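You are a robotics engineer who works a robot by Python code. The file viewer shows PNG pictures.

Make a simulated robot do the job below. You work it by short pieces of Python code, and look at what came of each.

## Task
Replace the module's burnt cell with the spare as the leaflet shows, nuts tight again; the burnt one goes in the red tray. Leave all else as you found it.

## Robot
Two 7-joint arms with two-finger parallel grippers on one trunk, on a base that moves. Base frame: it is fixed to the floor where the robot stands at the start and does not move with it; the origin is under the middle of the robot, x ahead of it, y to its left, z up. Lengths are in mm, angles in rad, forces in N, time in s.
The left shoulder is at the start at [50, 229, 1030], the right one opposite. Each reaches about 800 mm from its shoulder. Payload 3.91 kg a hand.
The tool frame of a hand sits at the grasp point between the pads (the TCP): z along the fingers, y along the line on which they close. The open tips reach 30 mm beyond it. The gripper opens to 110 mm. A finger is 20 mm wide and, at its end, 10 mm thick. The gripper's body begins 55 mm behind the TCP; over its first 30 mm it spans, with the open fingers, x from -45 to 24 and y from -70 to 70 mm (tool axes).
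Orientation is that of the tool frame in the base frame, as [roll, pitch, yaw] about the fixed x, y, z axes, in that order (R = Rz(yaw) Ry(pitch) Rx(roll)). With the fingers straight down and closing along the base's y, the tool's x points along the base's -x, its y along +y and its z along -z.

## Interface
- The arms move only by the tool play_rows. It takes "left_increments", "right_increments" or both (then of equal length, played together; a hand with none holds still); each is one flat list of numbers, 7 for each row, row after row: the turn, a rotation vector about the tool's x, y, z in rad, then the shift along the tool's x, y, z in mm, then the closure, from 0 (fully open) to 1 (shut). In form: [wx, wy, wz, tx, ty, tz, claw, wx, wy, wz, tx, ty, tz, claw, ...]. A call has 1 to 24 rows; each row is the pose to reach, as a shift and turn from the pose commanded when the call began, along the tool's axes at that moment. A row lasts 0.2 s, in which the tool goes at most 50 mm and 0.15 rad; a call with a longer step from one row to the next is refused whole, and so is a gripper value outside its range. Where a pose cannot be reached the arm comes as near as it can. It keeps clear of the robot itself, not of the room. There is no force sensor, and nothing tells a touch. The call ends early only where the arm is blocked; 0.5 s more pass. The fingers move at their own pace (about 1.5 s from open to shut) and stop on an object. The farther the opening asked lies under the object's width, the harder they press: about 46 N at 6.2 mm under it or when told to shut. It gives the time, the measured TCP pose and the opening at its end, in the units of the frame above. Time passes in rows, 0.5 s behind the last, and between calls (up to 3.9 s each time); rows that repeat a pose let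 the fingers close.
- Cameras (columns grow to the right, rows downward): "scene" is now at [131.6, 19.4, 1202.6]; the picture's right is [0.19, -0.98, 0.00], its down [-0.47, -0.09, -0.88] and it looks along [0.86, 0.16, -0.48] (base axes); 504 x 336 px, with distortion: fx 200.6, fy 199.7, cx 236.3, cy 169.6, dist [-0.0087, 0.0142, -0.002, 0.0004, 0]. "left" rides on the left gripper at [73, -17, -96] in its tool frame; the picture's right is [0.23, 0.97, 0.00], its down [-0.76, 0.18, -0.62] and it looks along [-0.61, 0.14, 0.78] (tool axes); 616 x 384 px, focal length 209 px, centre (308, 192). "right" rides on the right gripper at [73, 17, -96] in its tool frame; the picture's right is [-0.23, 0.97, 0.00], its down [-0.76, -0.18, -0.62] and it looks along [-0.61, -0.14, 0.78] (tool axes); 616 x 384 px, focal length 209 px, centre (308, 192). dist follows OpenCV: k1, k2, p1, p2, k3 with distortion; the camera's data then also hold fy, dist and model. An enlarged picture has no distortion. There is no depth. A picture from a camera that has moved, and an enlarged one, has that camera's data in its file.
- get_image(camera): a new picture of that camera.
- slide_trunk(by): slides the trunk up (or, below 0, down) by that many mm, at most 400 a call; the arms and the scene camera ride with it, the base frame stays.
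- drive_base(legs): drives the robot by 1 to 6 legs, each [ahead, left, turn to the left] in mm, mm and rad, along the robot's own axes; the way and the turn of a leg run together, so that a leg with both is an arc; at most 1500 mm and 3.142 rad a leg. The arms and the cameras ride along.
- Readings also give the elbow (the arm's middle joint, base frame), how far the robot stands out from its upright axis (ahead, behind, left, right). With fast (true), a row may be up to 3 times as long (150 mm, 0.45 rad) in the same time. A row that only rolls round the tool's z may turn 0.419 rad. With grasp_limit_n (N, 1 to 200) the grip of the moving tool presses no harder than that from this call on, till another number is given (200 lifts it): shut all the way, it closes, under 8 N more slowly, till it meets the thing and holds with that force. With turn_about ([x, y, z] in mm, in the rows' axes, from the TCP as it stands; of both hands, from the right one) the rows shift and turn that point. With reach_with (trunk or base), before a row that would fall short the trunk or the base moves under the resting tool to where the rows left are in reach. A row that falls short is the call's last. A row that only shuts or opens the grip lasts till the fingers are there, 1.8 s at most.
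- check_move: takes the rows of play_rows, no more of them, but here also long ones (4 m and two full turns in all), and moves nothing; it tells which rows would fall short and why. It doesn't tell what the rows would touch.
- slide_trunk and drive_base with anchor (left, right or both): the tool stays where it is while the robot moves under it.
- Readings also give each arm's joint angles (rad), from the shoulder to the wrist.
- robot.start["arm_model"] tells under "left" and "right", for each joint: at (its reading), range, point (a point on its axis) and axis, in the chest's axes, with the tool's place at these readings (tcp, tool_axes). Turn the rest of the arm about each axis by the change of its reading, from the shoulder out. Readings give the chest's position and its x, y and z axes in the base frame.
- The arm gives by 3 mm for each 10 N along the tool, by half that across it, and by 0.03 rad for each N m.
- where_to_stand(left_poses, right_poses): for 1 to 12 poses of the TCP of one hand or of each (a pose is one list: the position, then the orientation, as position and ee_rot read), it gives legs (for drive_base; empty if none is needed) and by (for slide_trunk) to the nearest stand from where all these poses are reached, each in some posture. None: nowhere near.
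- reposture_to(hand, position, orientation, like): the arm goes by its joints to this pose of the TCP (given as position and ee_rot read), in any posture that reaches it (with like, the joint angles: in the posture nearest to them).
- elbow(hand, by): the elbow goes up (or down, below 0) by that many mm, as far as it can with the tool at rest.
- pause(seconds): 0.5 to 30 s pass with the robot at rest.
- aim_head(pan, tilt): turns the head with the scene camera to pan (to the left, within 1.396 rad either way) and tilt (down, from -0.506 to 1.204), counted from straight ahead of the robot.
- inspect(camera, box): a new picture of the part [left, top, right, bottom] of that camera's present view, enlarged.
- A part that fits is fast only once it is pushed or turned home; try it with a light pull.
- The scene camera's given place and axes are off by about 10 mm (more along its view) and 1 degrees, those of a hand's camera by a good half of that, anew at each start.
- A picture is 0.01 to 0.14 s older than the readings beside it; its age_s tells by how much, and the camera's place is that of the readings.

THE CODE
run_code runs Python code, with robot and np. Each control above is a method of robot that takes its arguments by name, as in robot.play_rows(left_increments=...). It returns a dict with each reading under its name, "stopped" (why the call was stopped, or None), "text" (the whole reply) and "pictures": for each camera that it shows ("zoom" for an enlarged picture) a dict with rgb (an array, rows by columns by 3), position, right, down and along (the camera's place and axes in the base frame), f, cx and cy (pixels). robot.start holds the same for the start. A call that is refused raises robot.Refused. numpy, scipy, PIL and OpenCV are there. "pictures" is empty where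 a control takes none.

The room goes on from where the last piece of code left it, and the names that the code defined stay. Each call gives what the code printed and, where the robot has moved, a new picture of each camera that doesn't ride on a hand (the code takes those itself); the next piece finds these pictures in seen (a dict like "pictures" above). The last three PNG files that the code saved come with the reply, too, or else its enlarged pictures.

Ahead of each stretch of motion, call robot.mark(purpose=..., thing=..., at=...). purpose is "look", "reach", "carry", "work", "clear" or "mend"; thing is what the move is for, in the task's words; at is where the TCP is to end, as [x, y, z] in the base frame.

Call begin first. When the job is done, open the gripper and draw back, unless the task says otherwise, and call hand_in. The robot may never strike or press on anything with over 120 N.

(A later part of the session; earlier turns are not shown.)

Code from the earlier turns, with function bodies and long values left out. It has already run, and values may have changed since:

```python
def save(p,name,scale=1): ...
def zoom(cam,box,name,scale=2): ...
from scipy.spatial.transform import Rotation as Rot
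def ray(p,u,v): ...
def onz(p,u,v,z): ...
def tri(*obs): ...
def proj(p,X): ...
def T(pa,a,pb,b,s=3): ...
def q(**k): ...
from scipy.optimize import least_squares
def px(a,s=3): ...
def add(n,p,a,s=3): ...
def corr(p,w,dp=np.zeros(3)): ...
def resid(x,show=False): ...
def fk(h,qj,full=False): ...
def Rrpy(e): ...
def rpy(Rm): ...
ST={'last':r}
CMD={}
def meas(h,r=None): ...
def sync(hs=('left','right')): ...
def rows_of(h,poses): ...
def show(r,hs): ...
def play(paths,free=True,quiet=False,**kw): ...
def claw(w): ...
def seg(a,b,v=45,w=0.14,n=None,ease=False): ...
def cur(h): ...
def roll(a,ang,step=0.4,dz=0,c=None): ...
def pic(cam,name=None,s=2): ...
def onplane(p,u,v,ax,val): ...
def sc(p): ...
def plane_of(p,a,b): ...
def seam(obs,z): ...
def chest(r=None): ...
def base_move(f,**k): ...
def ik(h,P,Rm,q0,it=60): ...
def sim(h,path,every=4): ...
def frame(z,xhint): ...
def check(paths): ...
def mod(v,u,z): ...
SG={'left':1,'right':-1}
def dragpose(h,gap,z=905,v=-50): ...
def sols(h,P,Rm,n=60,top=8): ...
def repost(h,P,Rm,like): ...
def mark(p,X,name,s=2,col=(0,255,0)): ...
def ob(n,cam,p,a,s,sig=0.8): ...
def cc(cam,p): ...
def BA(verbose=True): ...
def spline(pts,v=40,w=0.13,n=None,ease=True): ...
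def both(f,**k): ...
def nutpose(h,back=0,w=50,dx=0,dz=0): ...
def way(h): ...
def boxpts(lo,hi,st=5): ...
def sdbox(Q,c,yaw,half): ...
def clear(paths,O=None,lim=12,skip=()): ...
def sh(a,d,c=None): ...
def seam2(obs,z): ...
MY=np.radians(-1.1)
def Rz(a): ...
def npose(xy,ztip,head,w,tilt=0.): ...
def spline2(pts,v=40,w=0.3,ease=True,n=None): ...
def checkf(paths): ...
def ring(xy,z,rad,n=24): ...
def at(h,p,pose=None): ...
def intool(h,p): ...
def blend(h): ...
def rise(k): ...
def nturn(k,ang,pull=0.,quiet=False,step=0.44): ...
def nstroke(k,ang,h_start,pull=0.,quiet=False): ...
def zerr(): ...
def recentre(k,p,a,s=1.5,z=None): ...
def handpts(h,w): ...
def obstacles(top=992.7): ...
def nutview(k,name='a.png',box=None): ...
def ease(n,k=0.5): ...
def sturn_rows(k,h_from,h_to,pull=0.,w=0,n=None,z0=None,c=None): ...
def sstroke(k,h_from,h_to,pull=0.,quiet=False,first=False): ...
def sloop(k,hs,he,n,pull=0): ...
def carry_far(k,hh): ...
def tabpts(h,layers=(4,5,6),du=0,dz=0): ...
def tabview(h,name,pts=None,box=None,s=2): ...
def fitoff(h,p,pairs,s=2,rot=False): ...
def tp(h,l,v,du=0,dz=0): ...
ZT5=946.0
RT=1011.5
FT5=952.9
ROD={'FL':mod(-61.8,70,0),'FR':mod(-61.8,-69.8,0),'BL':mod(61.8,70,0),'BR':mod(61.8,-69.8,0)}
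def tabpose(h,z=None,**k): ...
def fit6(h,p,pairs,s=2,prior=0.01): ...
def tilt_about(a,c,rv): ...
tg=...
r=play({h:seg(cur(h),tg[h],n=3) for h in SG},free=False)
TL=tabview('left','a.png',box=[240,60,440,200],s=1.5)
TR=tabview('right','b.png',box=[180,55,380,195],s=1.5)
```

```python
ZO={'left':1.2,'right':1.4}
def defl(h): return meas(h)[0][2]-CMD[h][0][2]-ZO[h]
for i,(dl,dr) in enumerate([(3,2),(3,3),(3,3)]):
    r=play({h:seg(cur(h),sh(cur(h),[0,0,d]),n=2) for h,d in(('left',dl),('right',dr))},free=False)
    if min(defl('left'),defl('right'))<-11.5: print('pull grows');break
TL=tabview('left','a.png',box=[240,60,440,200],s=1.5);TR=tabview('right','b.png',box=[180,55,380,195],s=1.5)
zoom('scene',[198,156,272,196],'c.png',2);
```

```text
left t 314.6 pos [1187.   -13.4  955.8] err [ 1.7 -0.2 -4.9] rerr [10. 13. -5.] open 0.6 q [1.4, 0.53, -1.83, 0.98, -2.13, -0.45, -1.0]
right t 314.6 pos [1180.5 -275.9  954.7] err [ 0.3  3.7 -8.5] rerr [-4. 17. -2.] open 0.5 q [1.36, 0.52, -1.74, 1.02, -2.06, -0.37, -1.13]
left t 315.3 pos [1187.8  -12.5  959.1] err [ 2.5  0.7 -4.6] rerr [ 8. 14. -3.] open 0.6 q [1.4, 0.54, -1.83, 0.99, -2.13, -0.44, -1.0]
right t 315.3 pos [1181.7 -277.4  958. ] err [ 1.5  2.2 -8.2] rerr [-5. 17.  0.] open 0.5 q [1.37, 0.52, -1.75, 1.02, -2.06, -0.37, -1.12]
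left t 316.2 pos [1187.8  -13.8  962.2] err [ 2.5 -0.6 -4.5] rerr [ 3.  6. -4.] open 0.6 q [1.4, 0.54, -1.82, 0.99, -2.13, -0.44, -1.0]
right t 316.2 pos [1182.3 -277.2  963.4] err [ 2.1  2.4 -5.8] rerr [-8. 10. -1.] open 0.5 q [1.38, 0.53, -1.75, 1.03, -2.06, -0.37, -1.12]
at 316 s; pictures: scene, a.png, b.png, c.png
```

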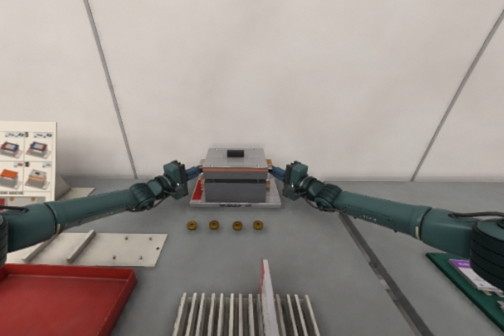

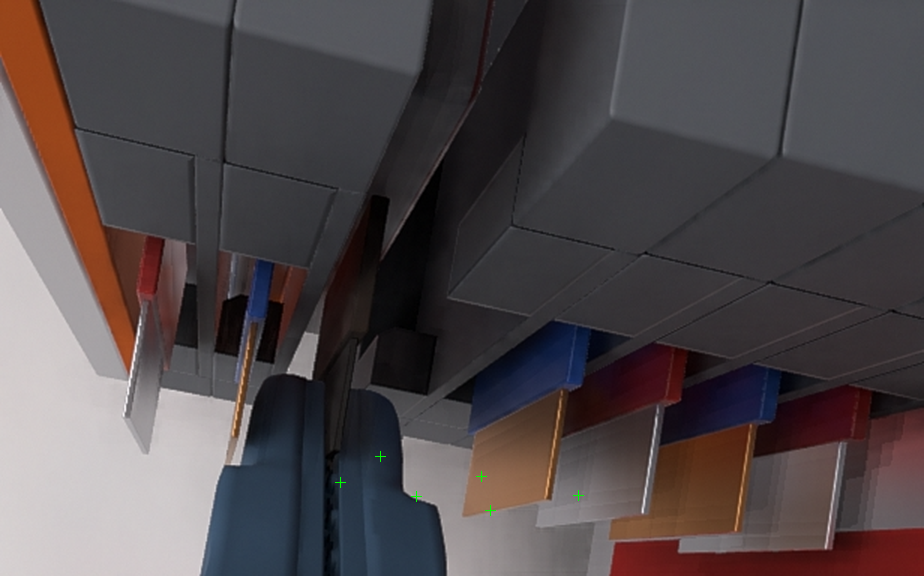

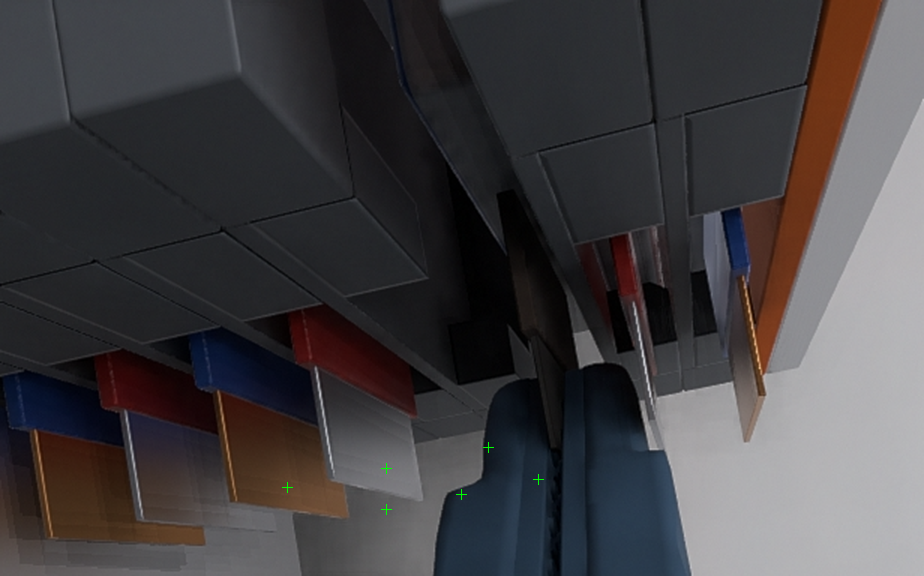

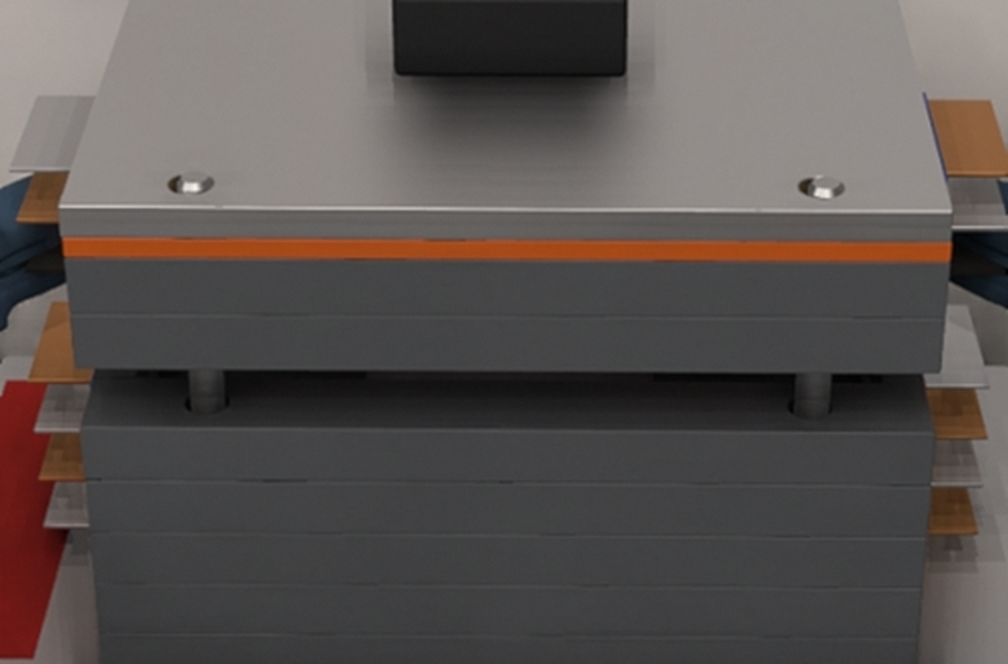

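```python
for d in (12,12,12):
    r=play({h:seg(cur(h),sh(cur(h),[0,0,d]),n=4) for h in SG},free=False)
    if min(defl('left'),defl('right'))<-11.5: print('pull grows');break
pic('left','a.png');pic('right','b.png');zoom('scene',[185,130,295,200],'c.png',3);
```

```text
left t 317.4 pos [1186.3  -13.   974.8] err [ 1.   0.2 -3.9] rerr [ 1. 10. -4.] open 0.6 q [1.43, 0.55, -1.83, 1.01, -2.13, -0.43, -0.99]
right t 317.4 pos [1182.4 -276.5  976.1] err [ 2.2  3.1 -5.1] rerr [-9. 11. -1.] open 0.5 q [1.4, 0.54, -1.74, 1.06, -2.06, -0.34, -1.13]
left t 319.2 pos [1186.3  -13.2  990.4] err [ 1.  -0.  -0.3] rerr [ 3.  6. -1.] open 0.6 q [1.46, 0.57, -1.82, 1.06, -2.12, -0.39, -1.0]
right t 319.2 pos [1180.1 -277.5  993.3] err [-0.1  2.1  0.1] rerr [-7.  6.  0.] open 0.5 q [1.42, 0.56, -1.73, 1.1, -2.05, -0.31, -1.13]
left t 320.3 pos [1184.9  -14.1 1002.8] err [-0.4 -0.9  0.1] rerr [ 5.  5. -3.] open 0.6 q [1.48, 0.58, -1.82, 1.08, -2.13, -0.37, -0.98]
right t 320.3 pos [1178.8 -276.1 1004. ] err [-1.4  3.5 -1.2] rerr [-7.  5. -1.] open 0.5 q [1.44, 0.57, -1.73, 1.12, -2.05, -0.29, -1.12]
at 320 s; pictures: scene, a.png, b.png, c.png
```

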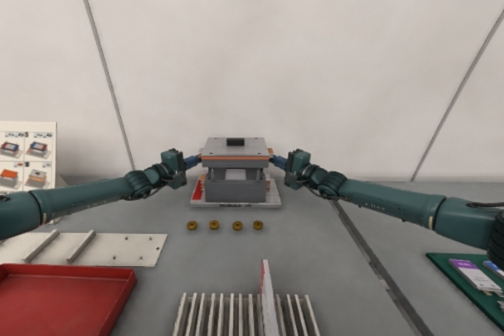

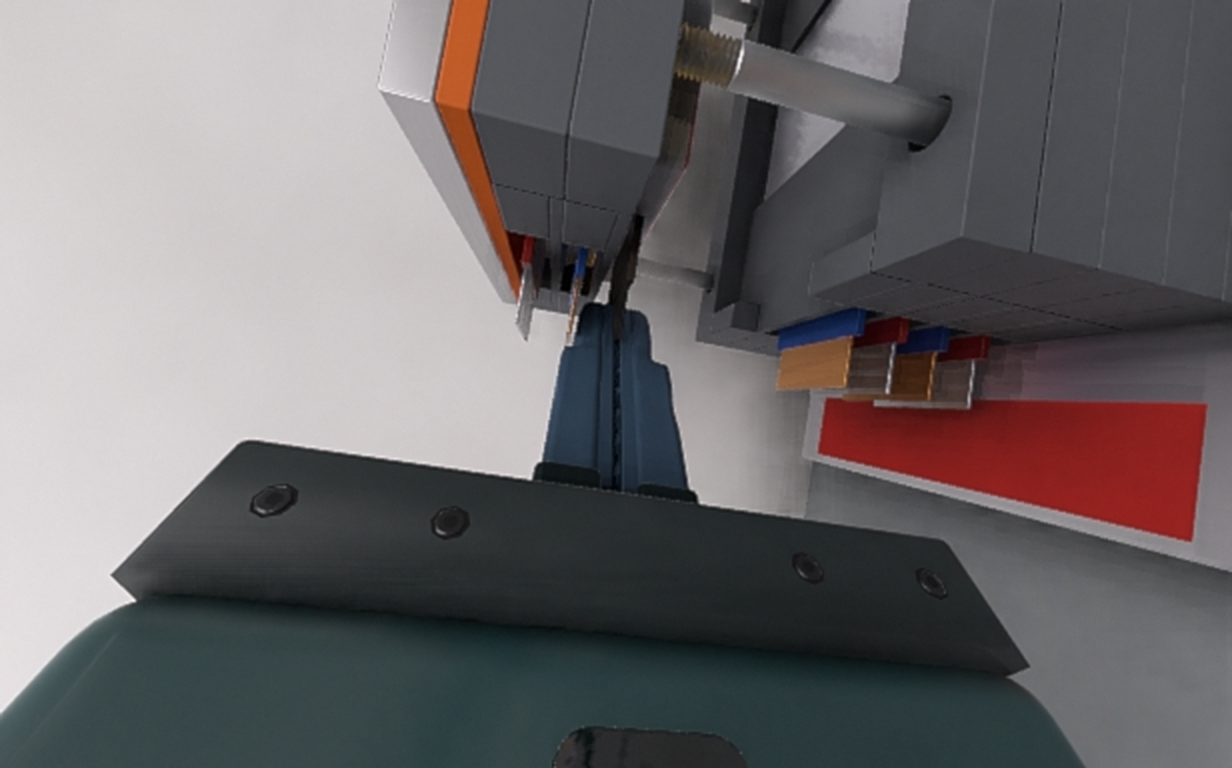

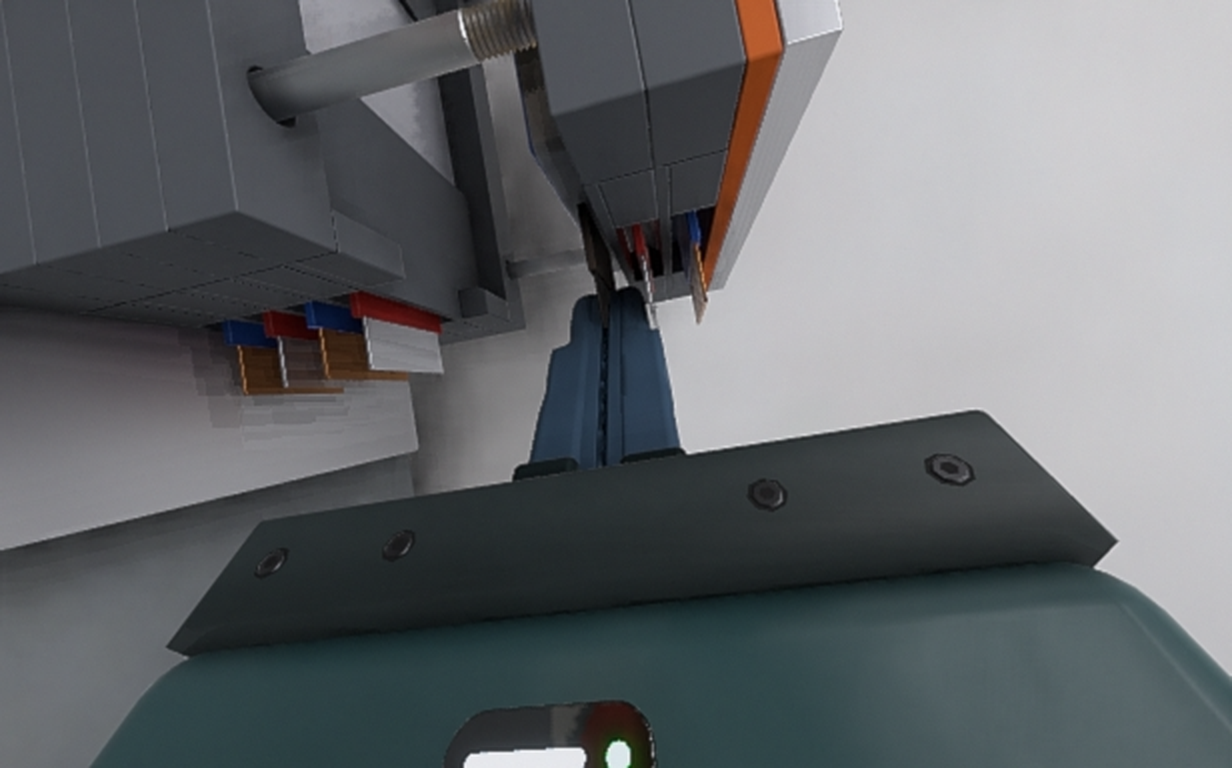

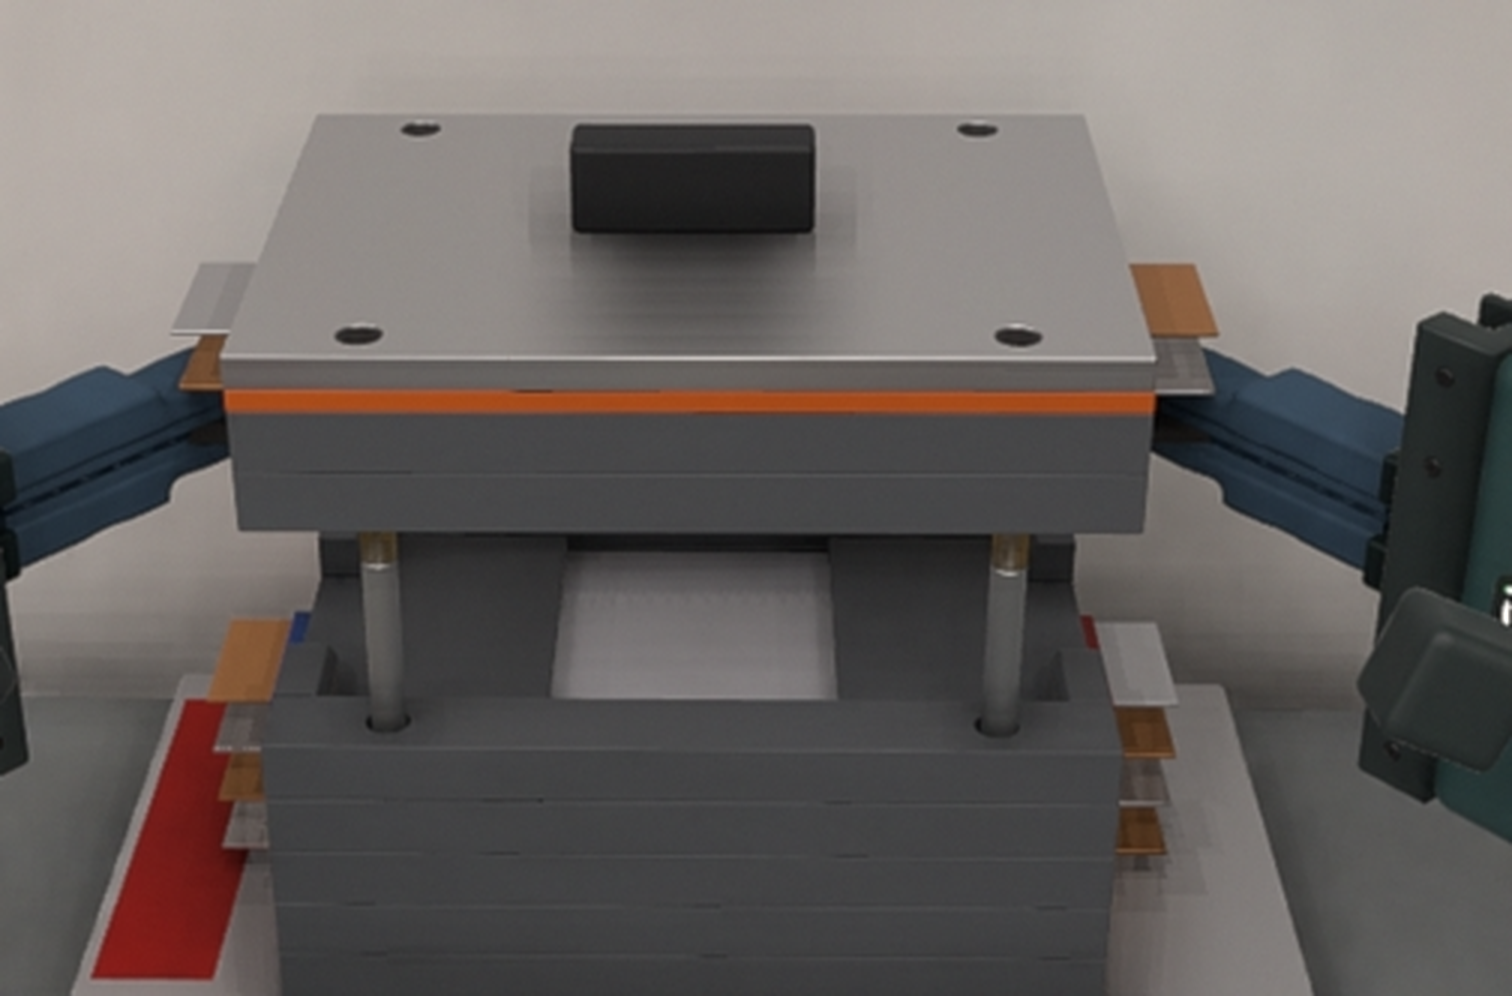

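```python
REF={h:robot.inspect(camera=h,box=b)['pictures']['zoom'] for h,b in(('left',[180,0,500,200]),('right',[110,0,430,200]))};REFPOSE=dict(CMD)
print({h:CMD[h][0] for h in SG})
def cpose(h,lift,du=0,dv=0,pitch=-0.005,w=0,**k):
    a=tabpose(h,z=ZT5+lift,w=w,du=du,dv=dv,**k);return tilt_about(a,mod(dv,SG[h]*113+du,ZT5+lift),Rz(MY)@[0,pitch,0])
robot.mark(purpose='carry',thing='layers above the burnt cell',at=[float(v) for v in cpose('right',59,du=14)[0]])
r=play({h:seg(cur(h),cpose(h,65.5),n=4) for h in SG},free=False)
pic('left','a.png');pic('right','b.png');zoom('scene',[185,130,295,200],'c.png',3);
```

```text
{'left': array([1185.3,  -13.2, 1002.7]), 'right': array([1180.2, -279.6, 1005.2])}
left t 321.6 pos [1183.7  -13.9 1011.1] err [-1.6 -0.7 -0.3] rerr [ 7.  2. -1.] open 0.6 q [1.5, 0.6, -1.82, 1.1, -2.13, -0.35, -0.97]
right t 321.6 pos [1179.7 -277.2 1010.4] err [-0.5  2.4 -1. ] rerr [ 3. -0.  4.] open 0.5 q [1.46, 0.57, -1.74, 1.12, -2.05, -0.29, -1.1]
at 322 s; pictures: scene, a.png, b.png, c.png
```

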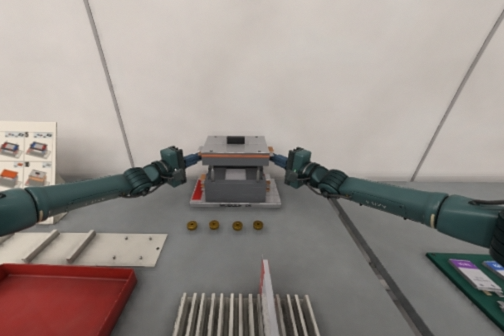

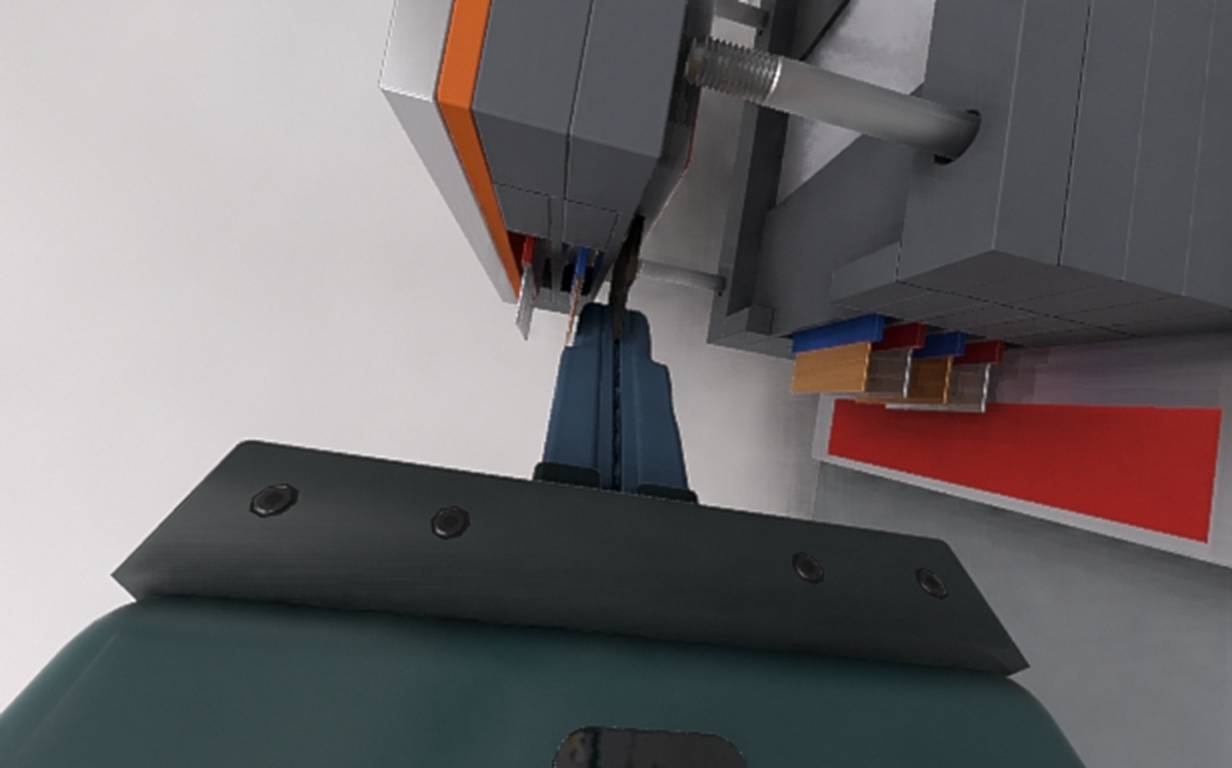

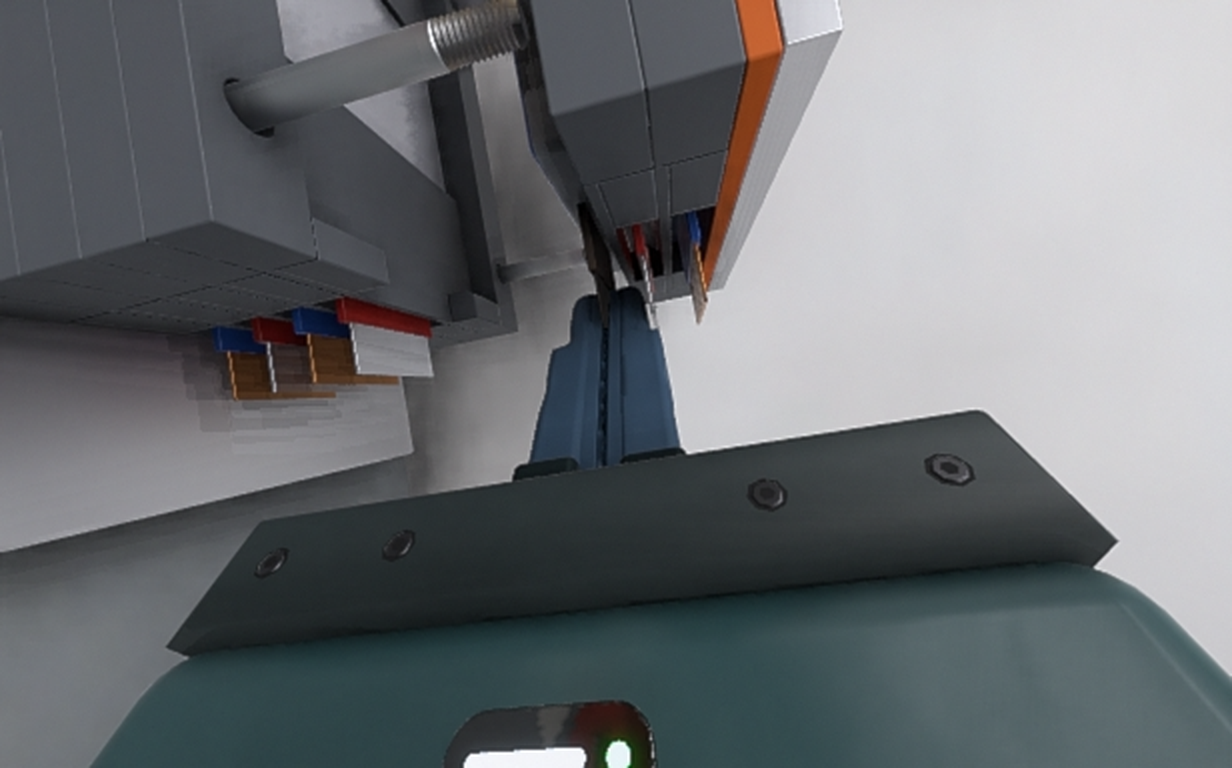

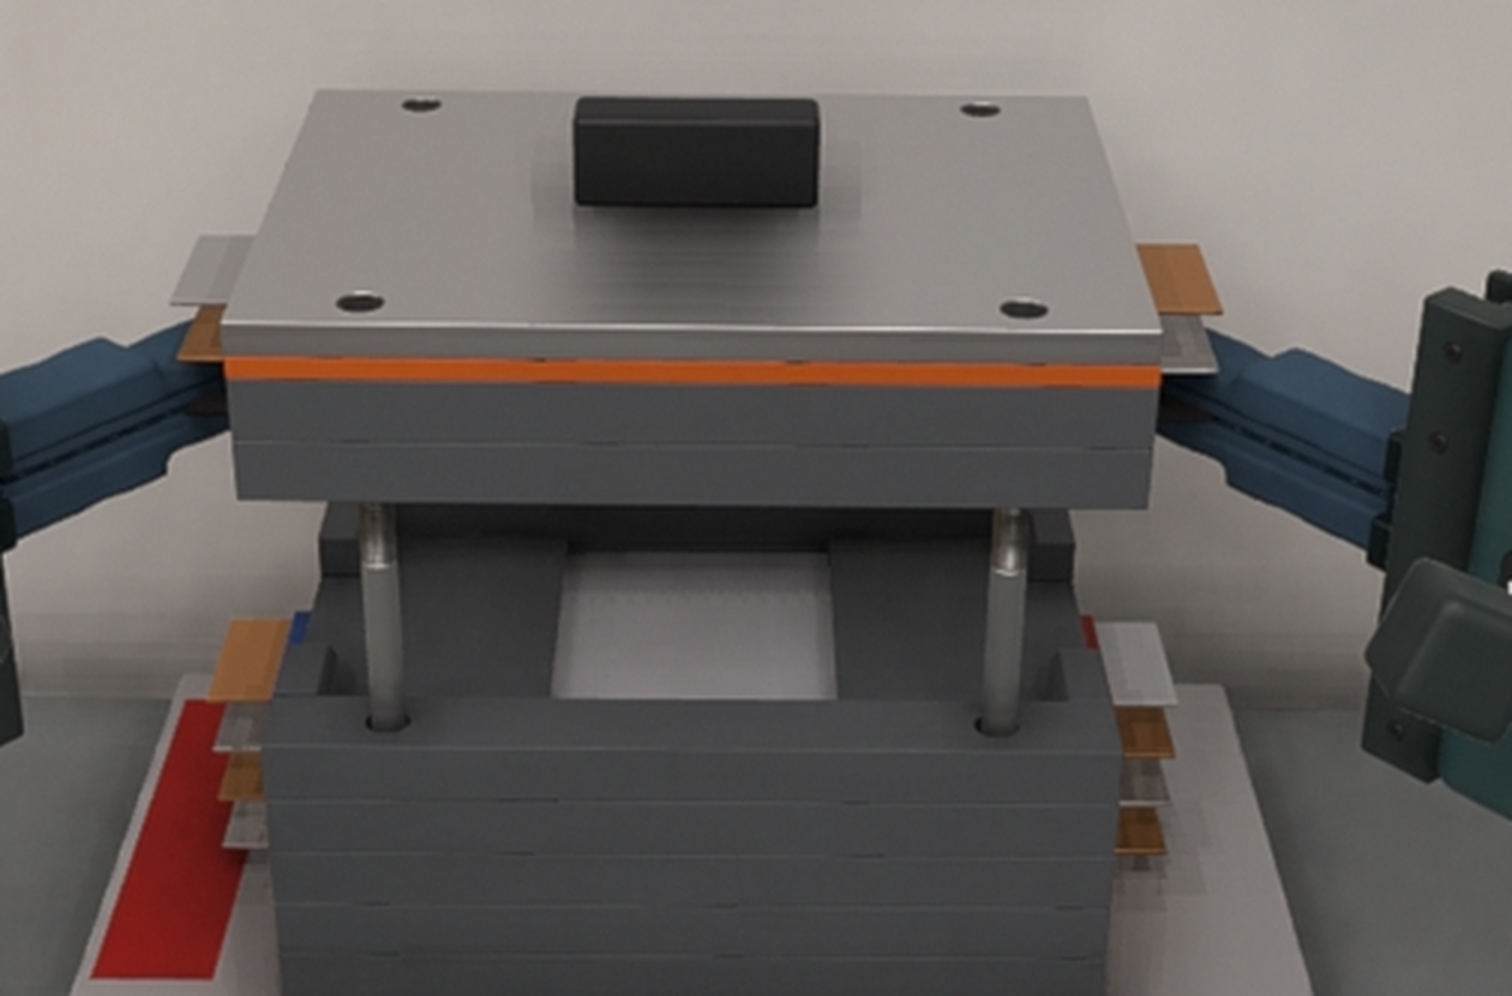

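```python
paths={h:seg(cur(h),cpose(h,66,du=14),n=5,ease=True)+seg(cpose(h,66,du=14),cpose(h,57,du=14),n=6)+seg(cpose(h,57,du=14),cpose(h,52,du=14,pitch=0),n=3) for h in SG}
r=play(paths,free=False)
pic('left','a.png');pic('right','b.png');zoom('scene',[180,130,290,200],'c.png',3);
```

```text
left t 324.8 pos [1183.3    0.7 1001. ] err [-2.3 -0.1  3. ] rerr [ 3. -6. -2.] open 0.6 q [1.49, 0.6, -1.85, 1.07, -2.14, -0.4, -0.94]
right t 324.8 pos [1178.5 -263.1 1001.4] err [-2.   2.5  3.4] rerr [ 2. -4.  2.] open 0.5 q [1.42, 0.54, -1.7, 1.11, -2.03, -0.27, -1.15]
at 325 s; pictures: scene, a.png, b.png, c.png
```

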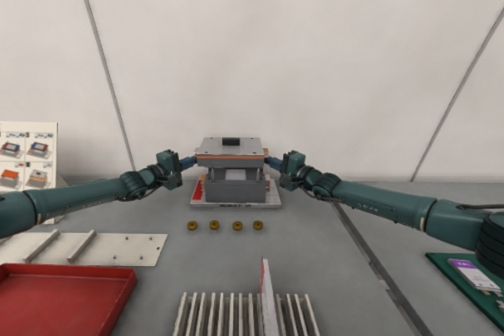

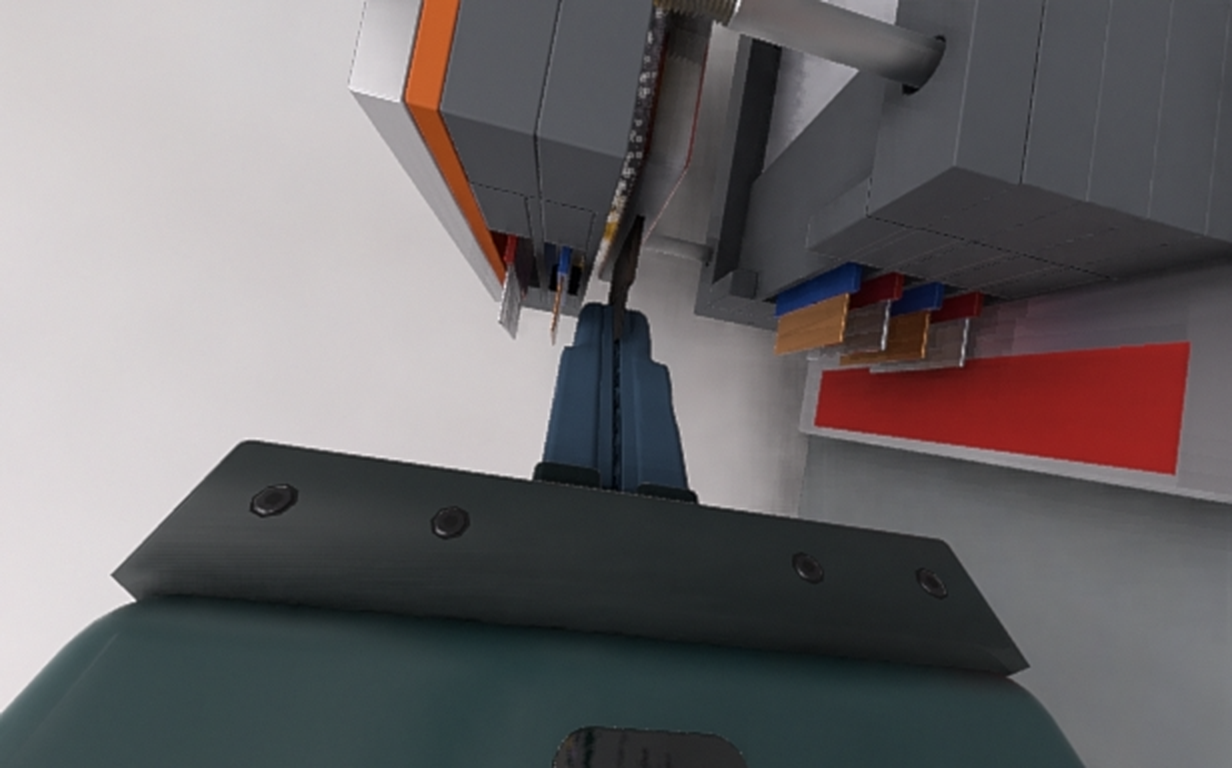

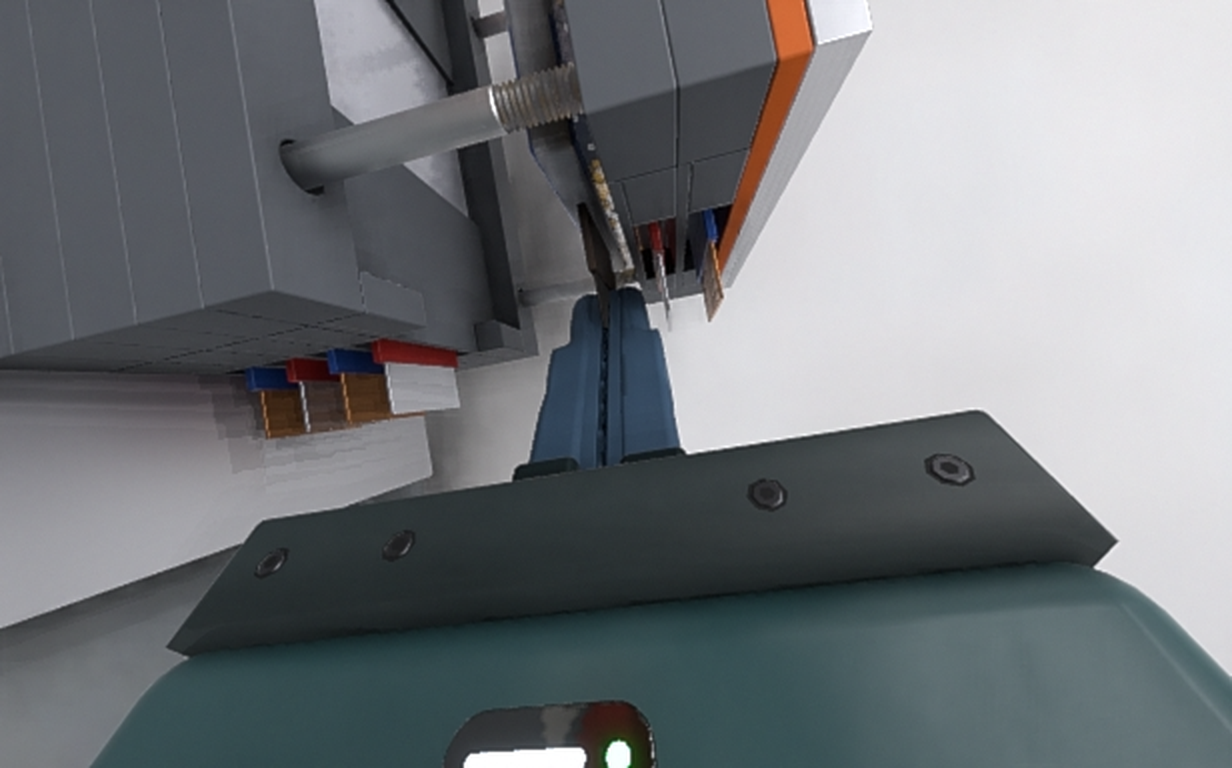

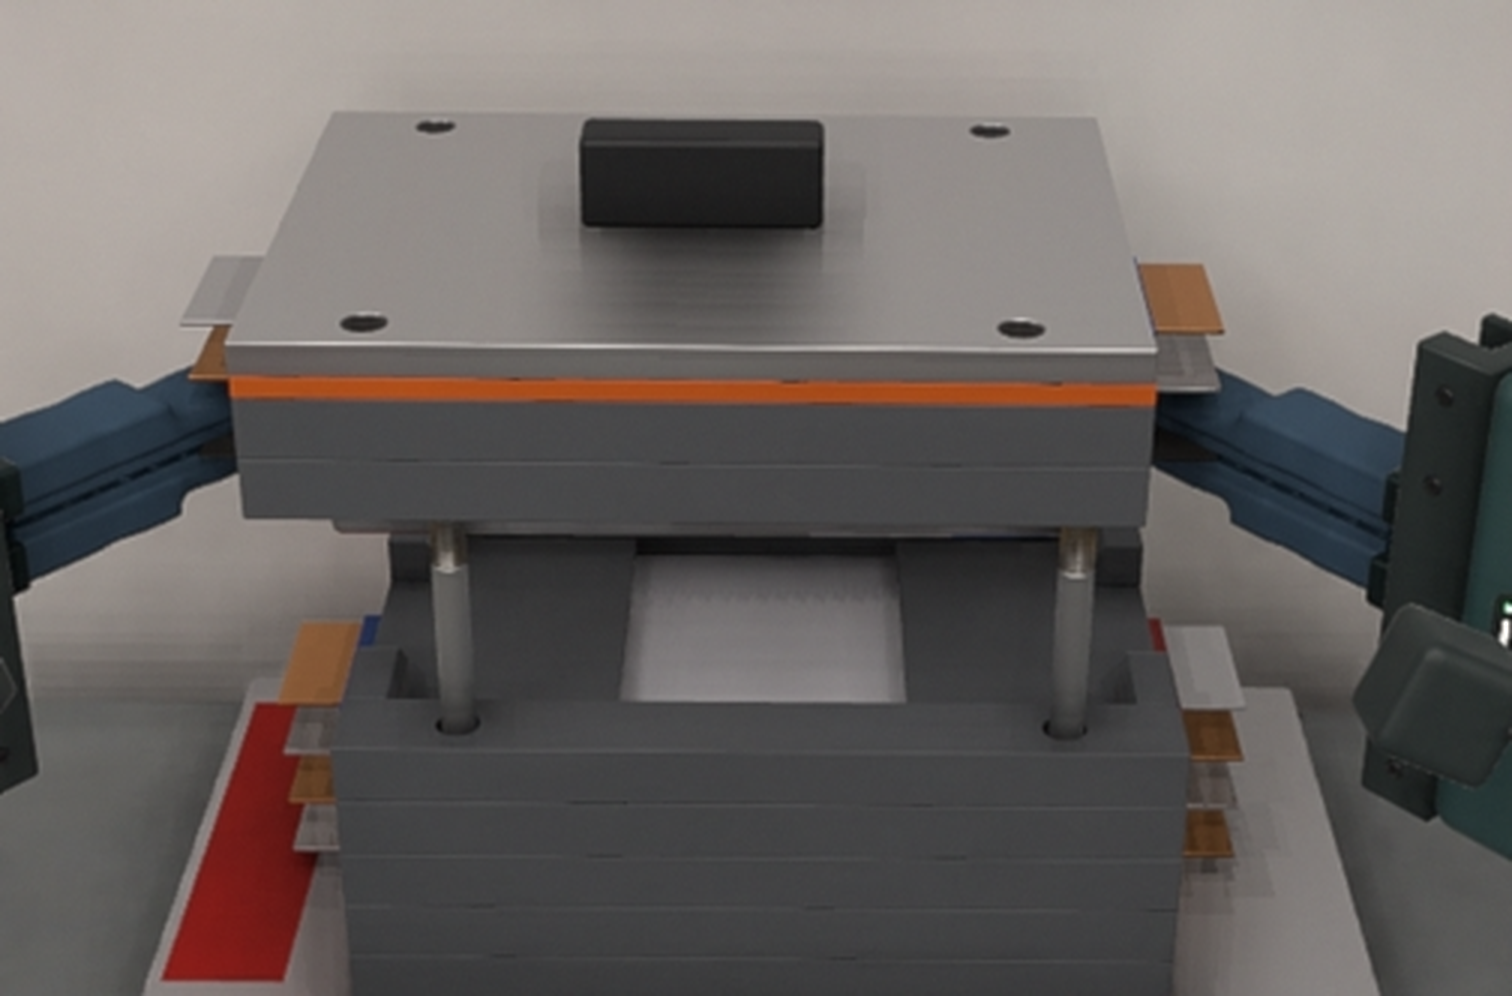

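```python
REF2={h:robot.inspect(camera=h,box=b)['pictures']['zoom'] for h,b in(('left',[180,0,500,200]),('right',[110,0,430,200]))};REF2POSE=dict(CMD)
REF2['S']=robot.inspect(camera='scene',box=[180,130,290,200])['pictures']['zoom']
def obst2(pack=True):
    O=obstacles(top=FT5);O.pop('handle',None)
    for k in ROD: O['rod'+k]=(np.r_[ROD[k][:2],982],MY,np.array([4,4,29.5]))
    O['lowtabs']=(mod(0,0,910),MY,np.array([22.5,120,23]))
    if pack:
        O['pack']=(mod(-1.5,14,RT+21),MY,np.array([72.3,97.8,21]));O['packtabs']=(mod(-1.5,14,RT+14.5),MY,np.array([22.5,120,9.5]))
    O['nuts']=(np.array([1030,-118,869]),0,np.array([16,114,7]))
    return O
DU=70
paths={h:spline([cur(h),cpose(h,34,du=18,dv=-2,pitch=0),cpose(h,26,du=40,dv=-3.5,pitch=0),cpose(h,25,du=DU,dv=-3.5,pitch=0)],v=9) for h in SG}
print(len(paths['left']));res=clear(paths,obst2(),lim=9);checkf(paths)
```

```text
11
clearance {('left', 'fingers', 'packtabs'): (8.2, 0), ('right', 'fingers', 'packtabs'): (8.1, 0), ('right', 'fingers', 'stack'): (3.1, 10), ('right', 'body', 'stack'): (-5.3, 10), ('right', 'body', 'pack'): (2.5, 10), ('right', 'fingers', 'rodFR'): (5.4, 10)}
every row is in reach
at 325 s; pictures: scene, 355_zoom.png, 356_zoom.png, 357_zoom.png
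```

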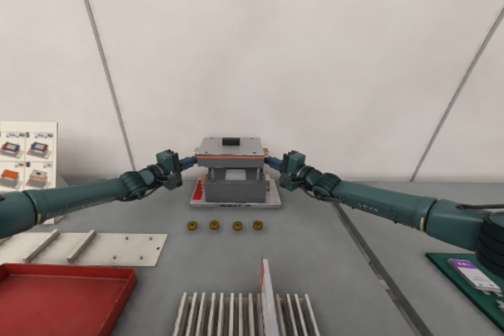

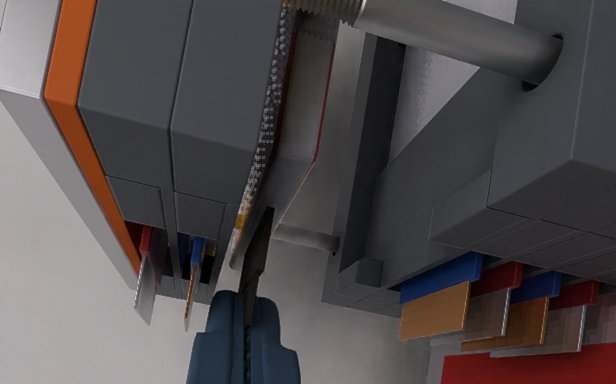

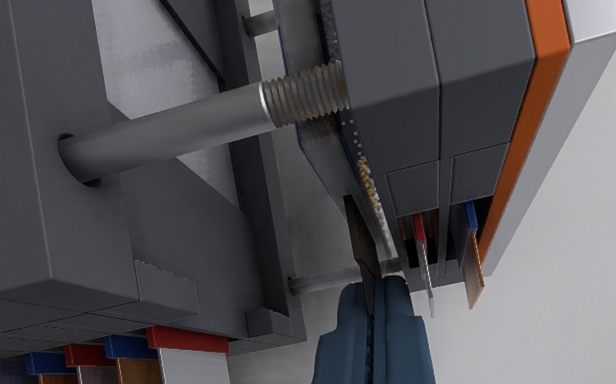

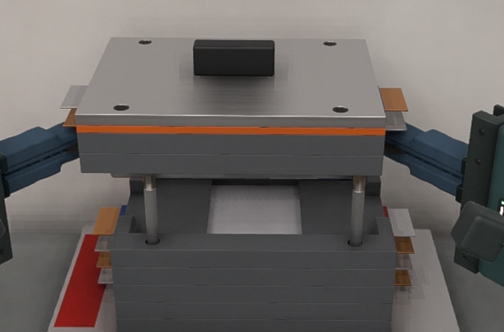

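```python
DU=50
paths={h:spline([cur(h),cpose(h,34,du=18,dv=-2,pitch=0),cpose(h,27,du=35,dv=-3,pitch=0),cpose(h,26,du=DU,dv=-3,pitch=0)],v=9) for h in SG}
res=clear(paths,obst2(),lim=9)
robot.mark(purpose='carry',thing='burnt cell',at=[float(v) for v in paths['left'][-1][0]])
r=play(paths,free=False)
robot.mark(purpose='clear',thing='burnt cell',at=[float(v) for v in paths['right'][-1][0]])
r=play({'right':[cpose('right',28,du=DU,dv=-3,pitch=0,w=5),cpose('right',29,du=DU,dv=-3,pitch=0,w=12)]},free=False)
pic('left','a.png');pic('right','b.png');zoom('scene',[165,135,275,205],'c.png',3);
```

```text
clearance {('right', 'fingers', 'stack'): (4.1, 6), ('right', 'body', 'stack'): (4.5, 6)}
left t 326.5 pos [1181.7   36.9  974. ] err [-1.6  0.   2. ] rerr [ 2. -5. -2.] open 0.6 q [1.46, 0.63, -1.91, 1.01, -2.19, -0.51, -0.88]
right t 326.5 pos [1176.7 -227.3  973.8] err [-1.5  2.3  1.8] rerr [ 1. -5.  3.] open 0.5 q [1.31, 0.46, -1.59, 1.07, -1.99, -0.24, -1.3]
right t 328.1 pos [1178.  -226.7  975.3] err [-0.2  2.9  0.3] rerr [3. 4. 5.] open 11.6 q [1.32, 0.46, -1.6, 1.06, -1.99, -0.24, -1.29]
at 328 s; pictures: scene, a.png, b.png, c.png
```

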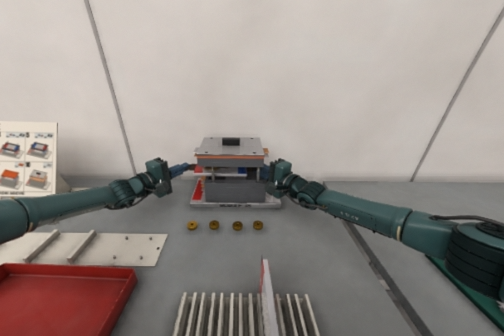

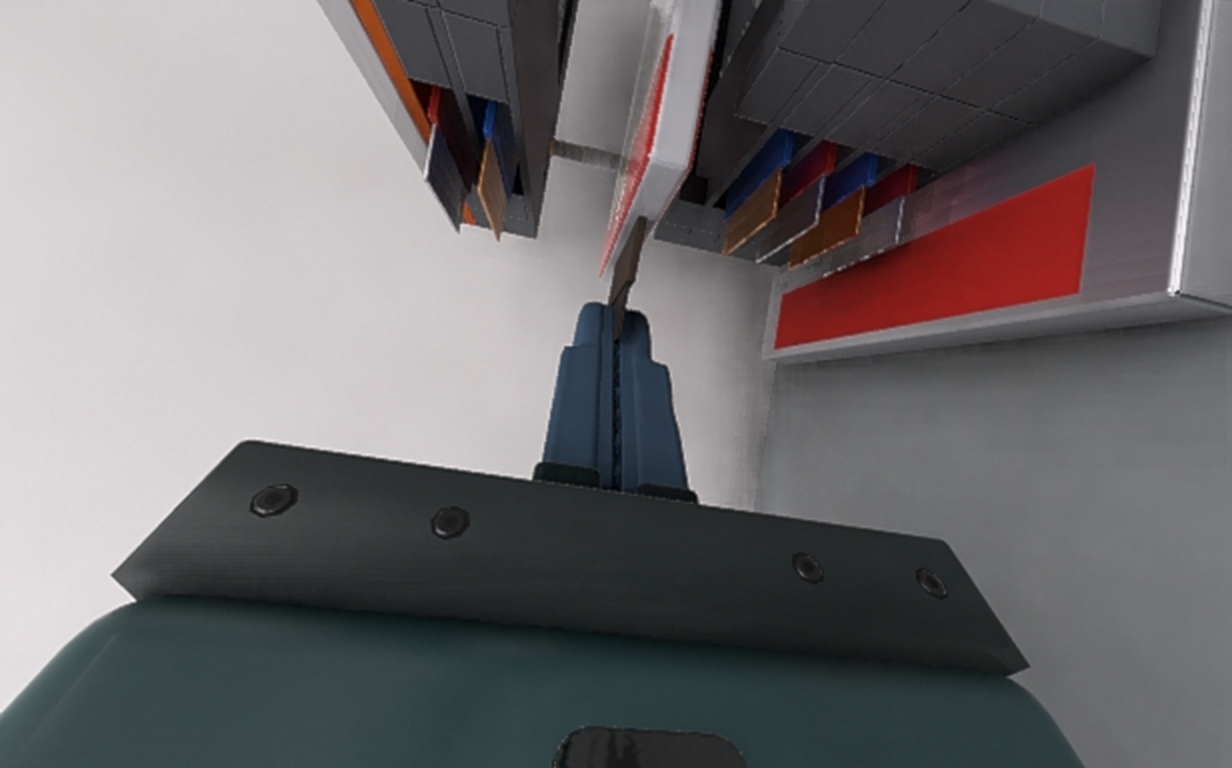

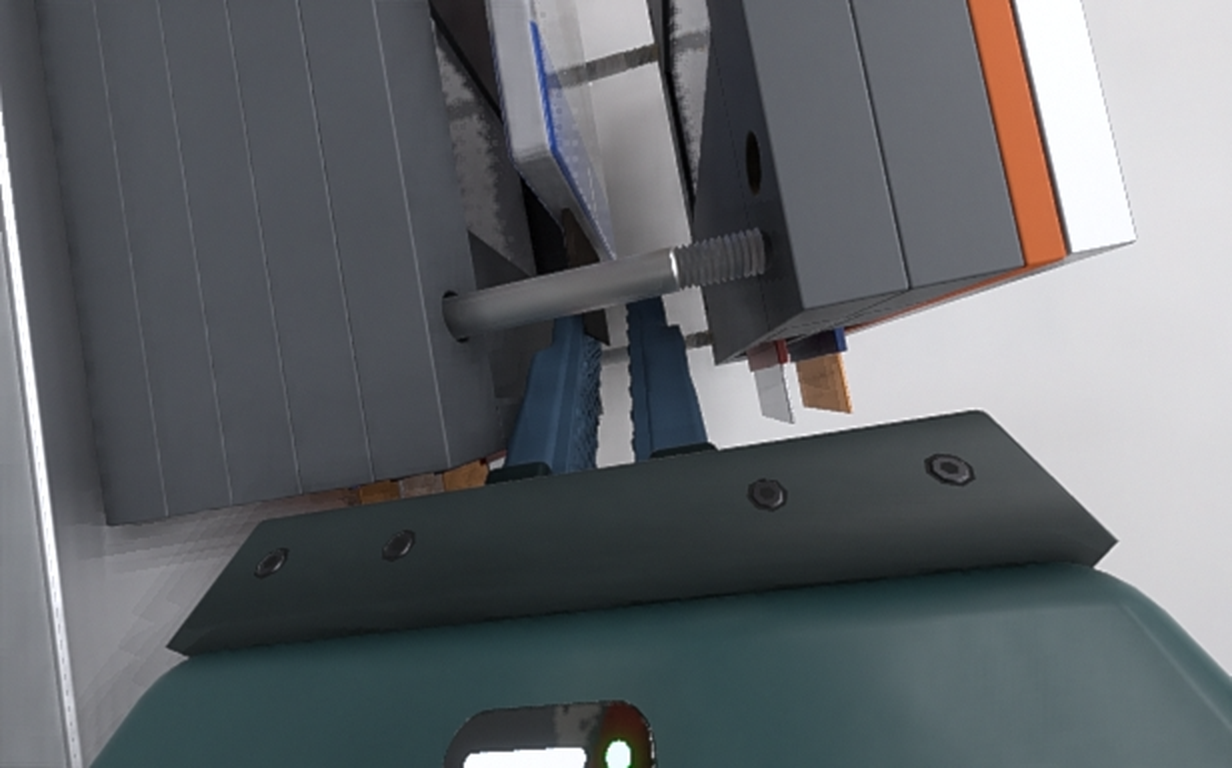

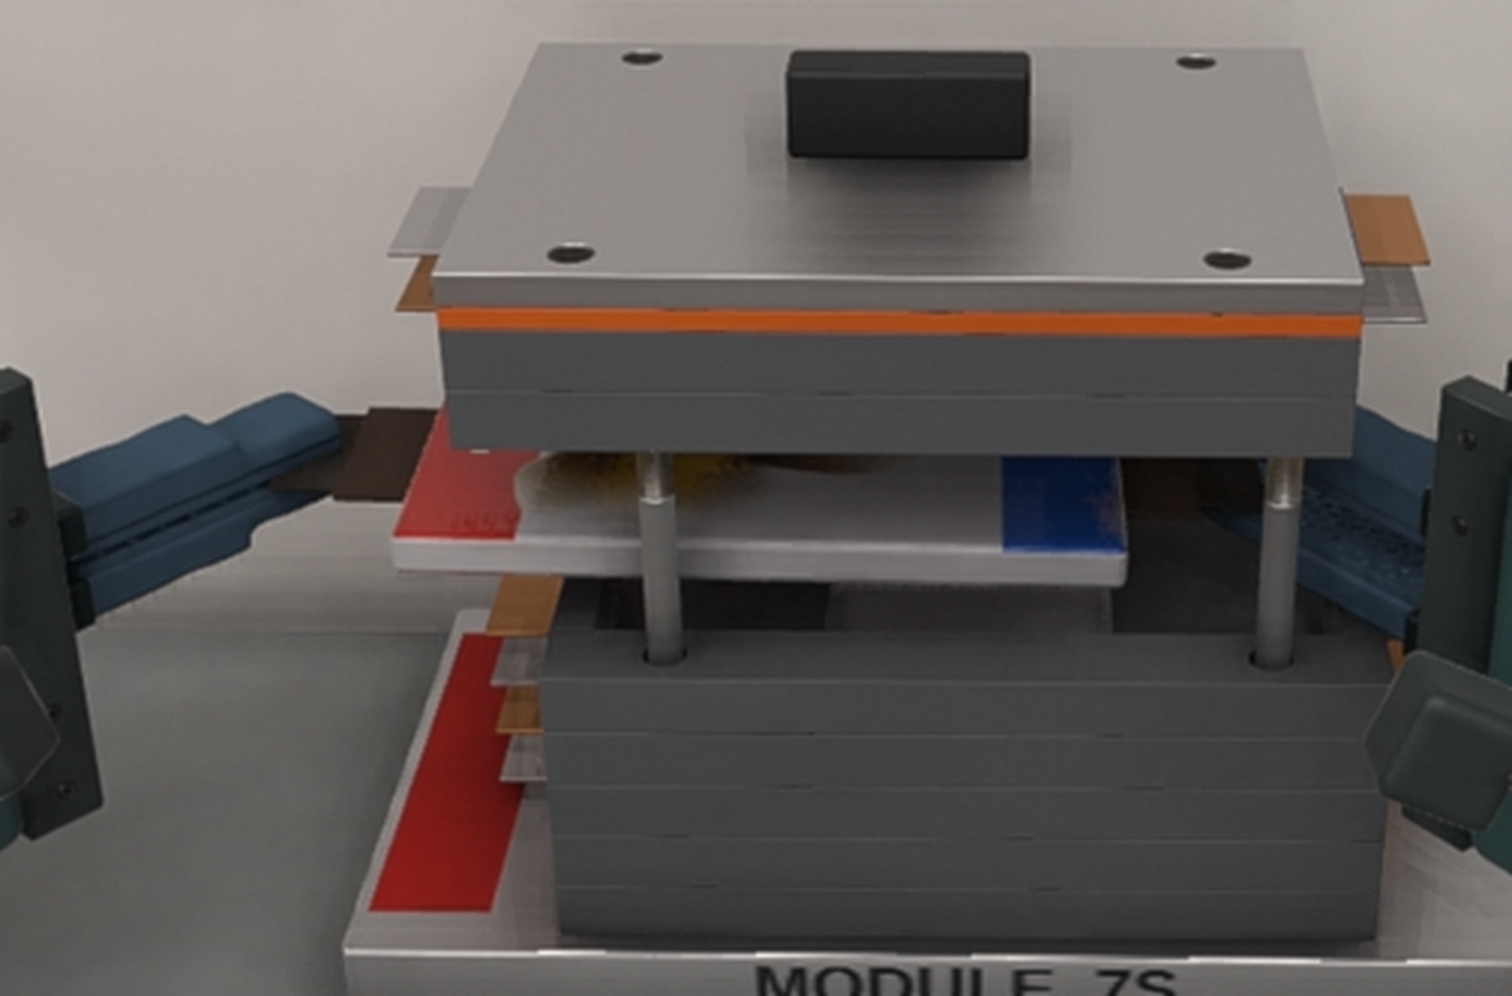

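```python
a=cur('right')
path=seg(a,sh(a,-24*a[1][:,2]),n=5)+seg(sh(a,-24*a[1][:,2]),sh(a,-45*a[1][:,2]+[0,-45,0]),n=3)
clear({'right':path},obst2(),lim=6)
r=play({'right':path},free=False);show(r,['left'])
TL=tabview('left','a.png',box=[240,0,440,200],s=2);zoom('scene',[165,135,275,205],'c.png',3);
```

```text
clearance {('right', 'fingers', 'stack'): (1.1, 4)}
right t 330.2 pos [1145.1 -299.2  975.8] err [2.  3.6 0.8] rerr [3. 4. 5.] open 11.5 q [1.33, 0.7, -1.65, 1.27, -2.02, -0.28, -1.24]
left t 330.2 pos [1181.8   36.5  973.6] err [-1.5 -0.4  1.6] rerr [14. -2. -2.] open 0.7 q [1.47, 0.63, -1.92, 1.01, -2.19, -0.5, -0.88]
at 330 s; pictures: scene, a.png, c.png
```

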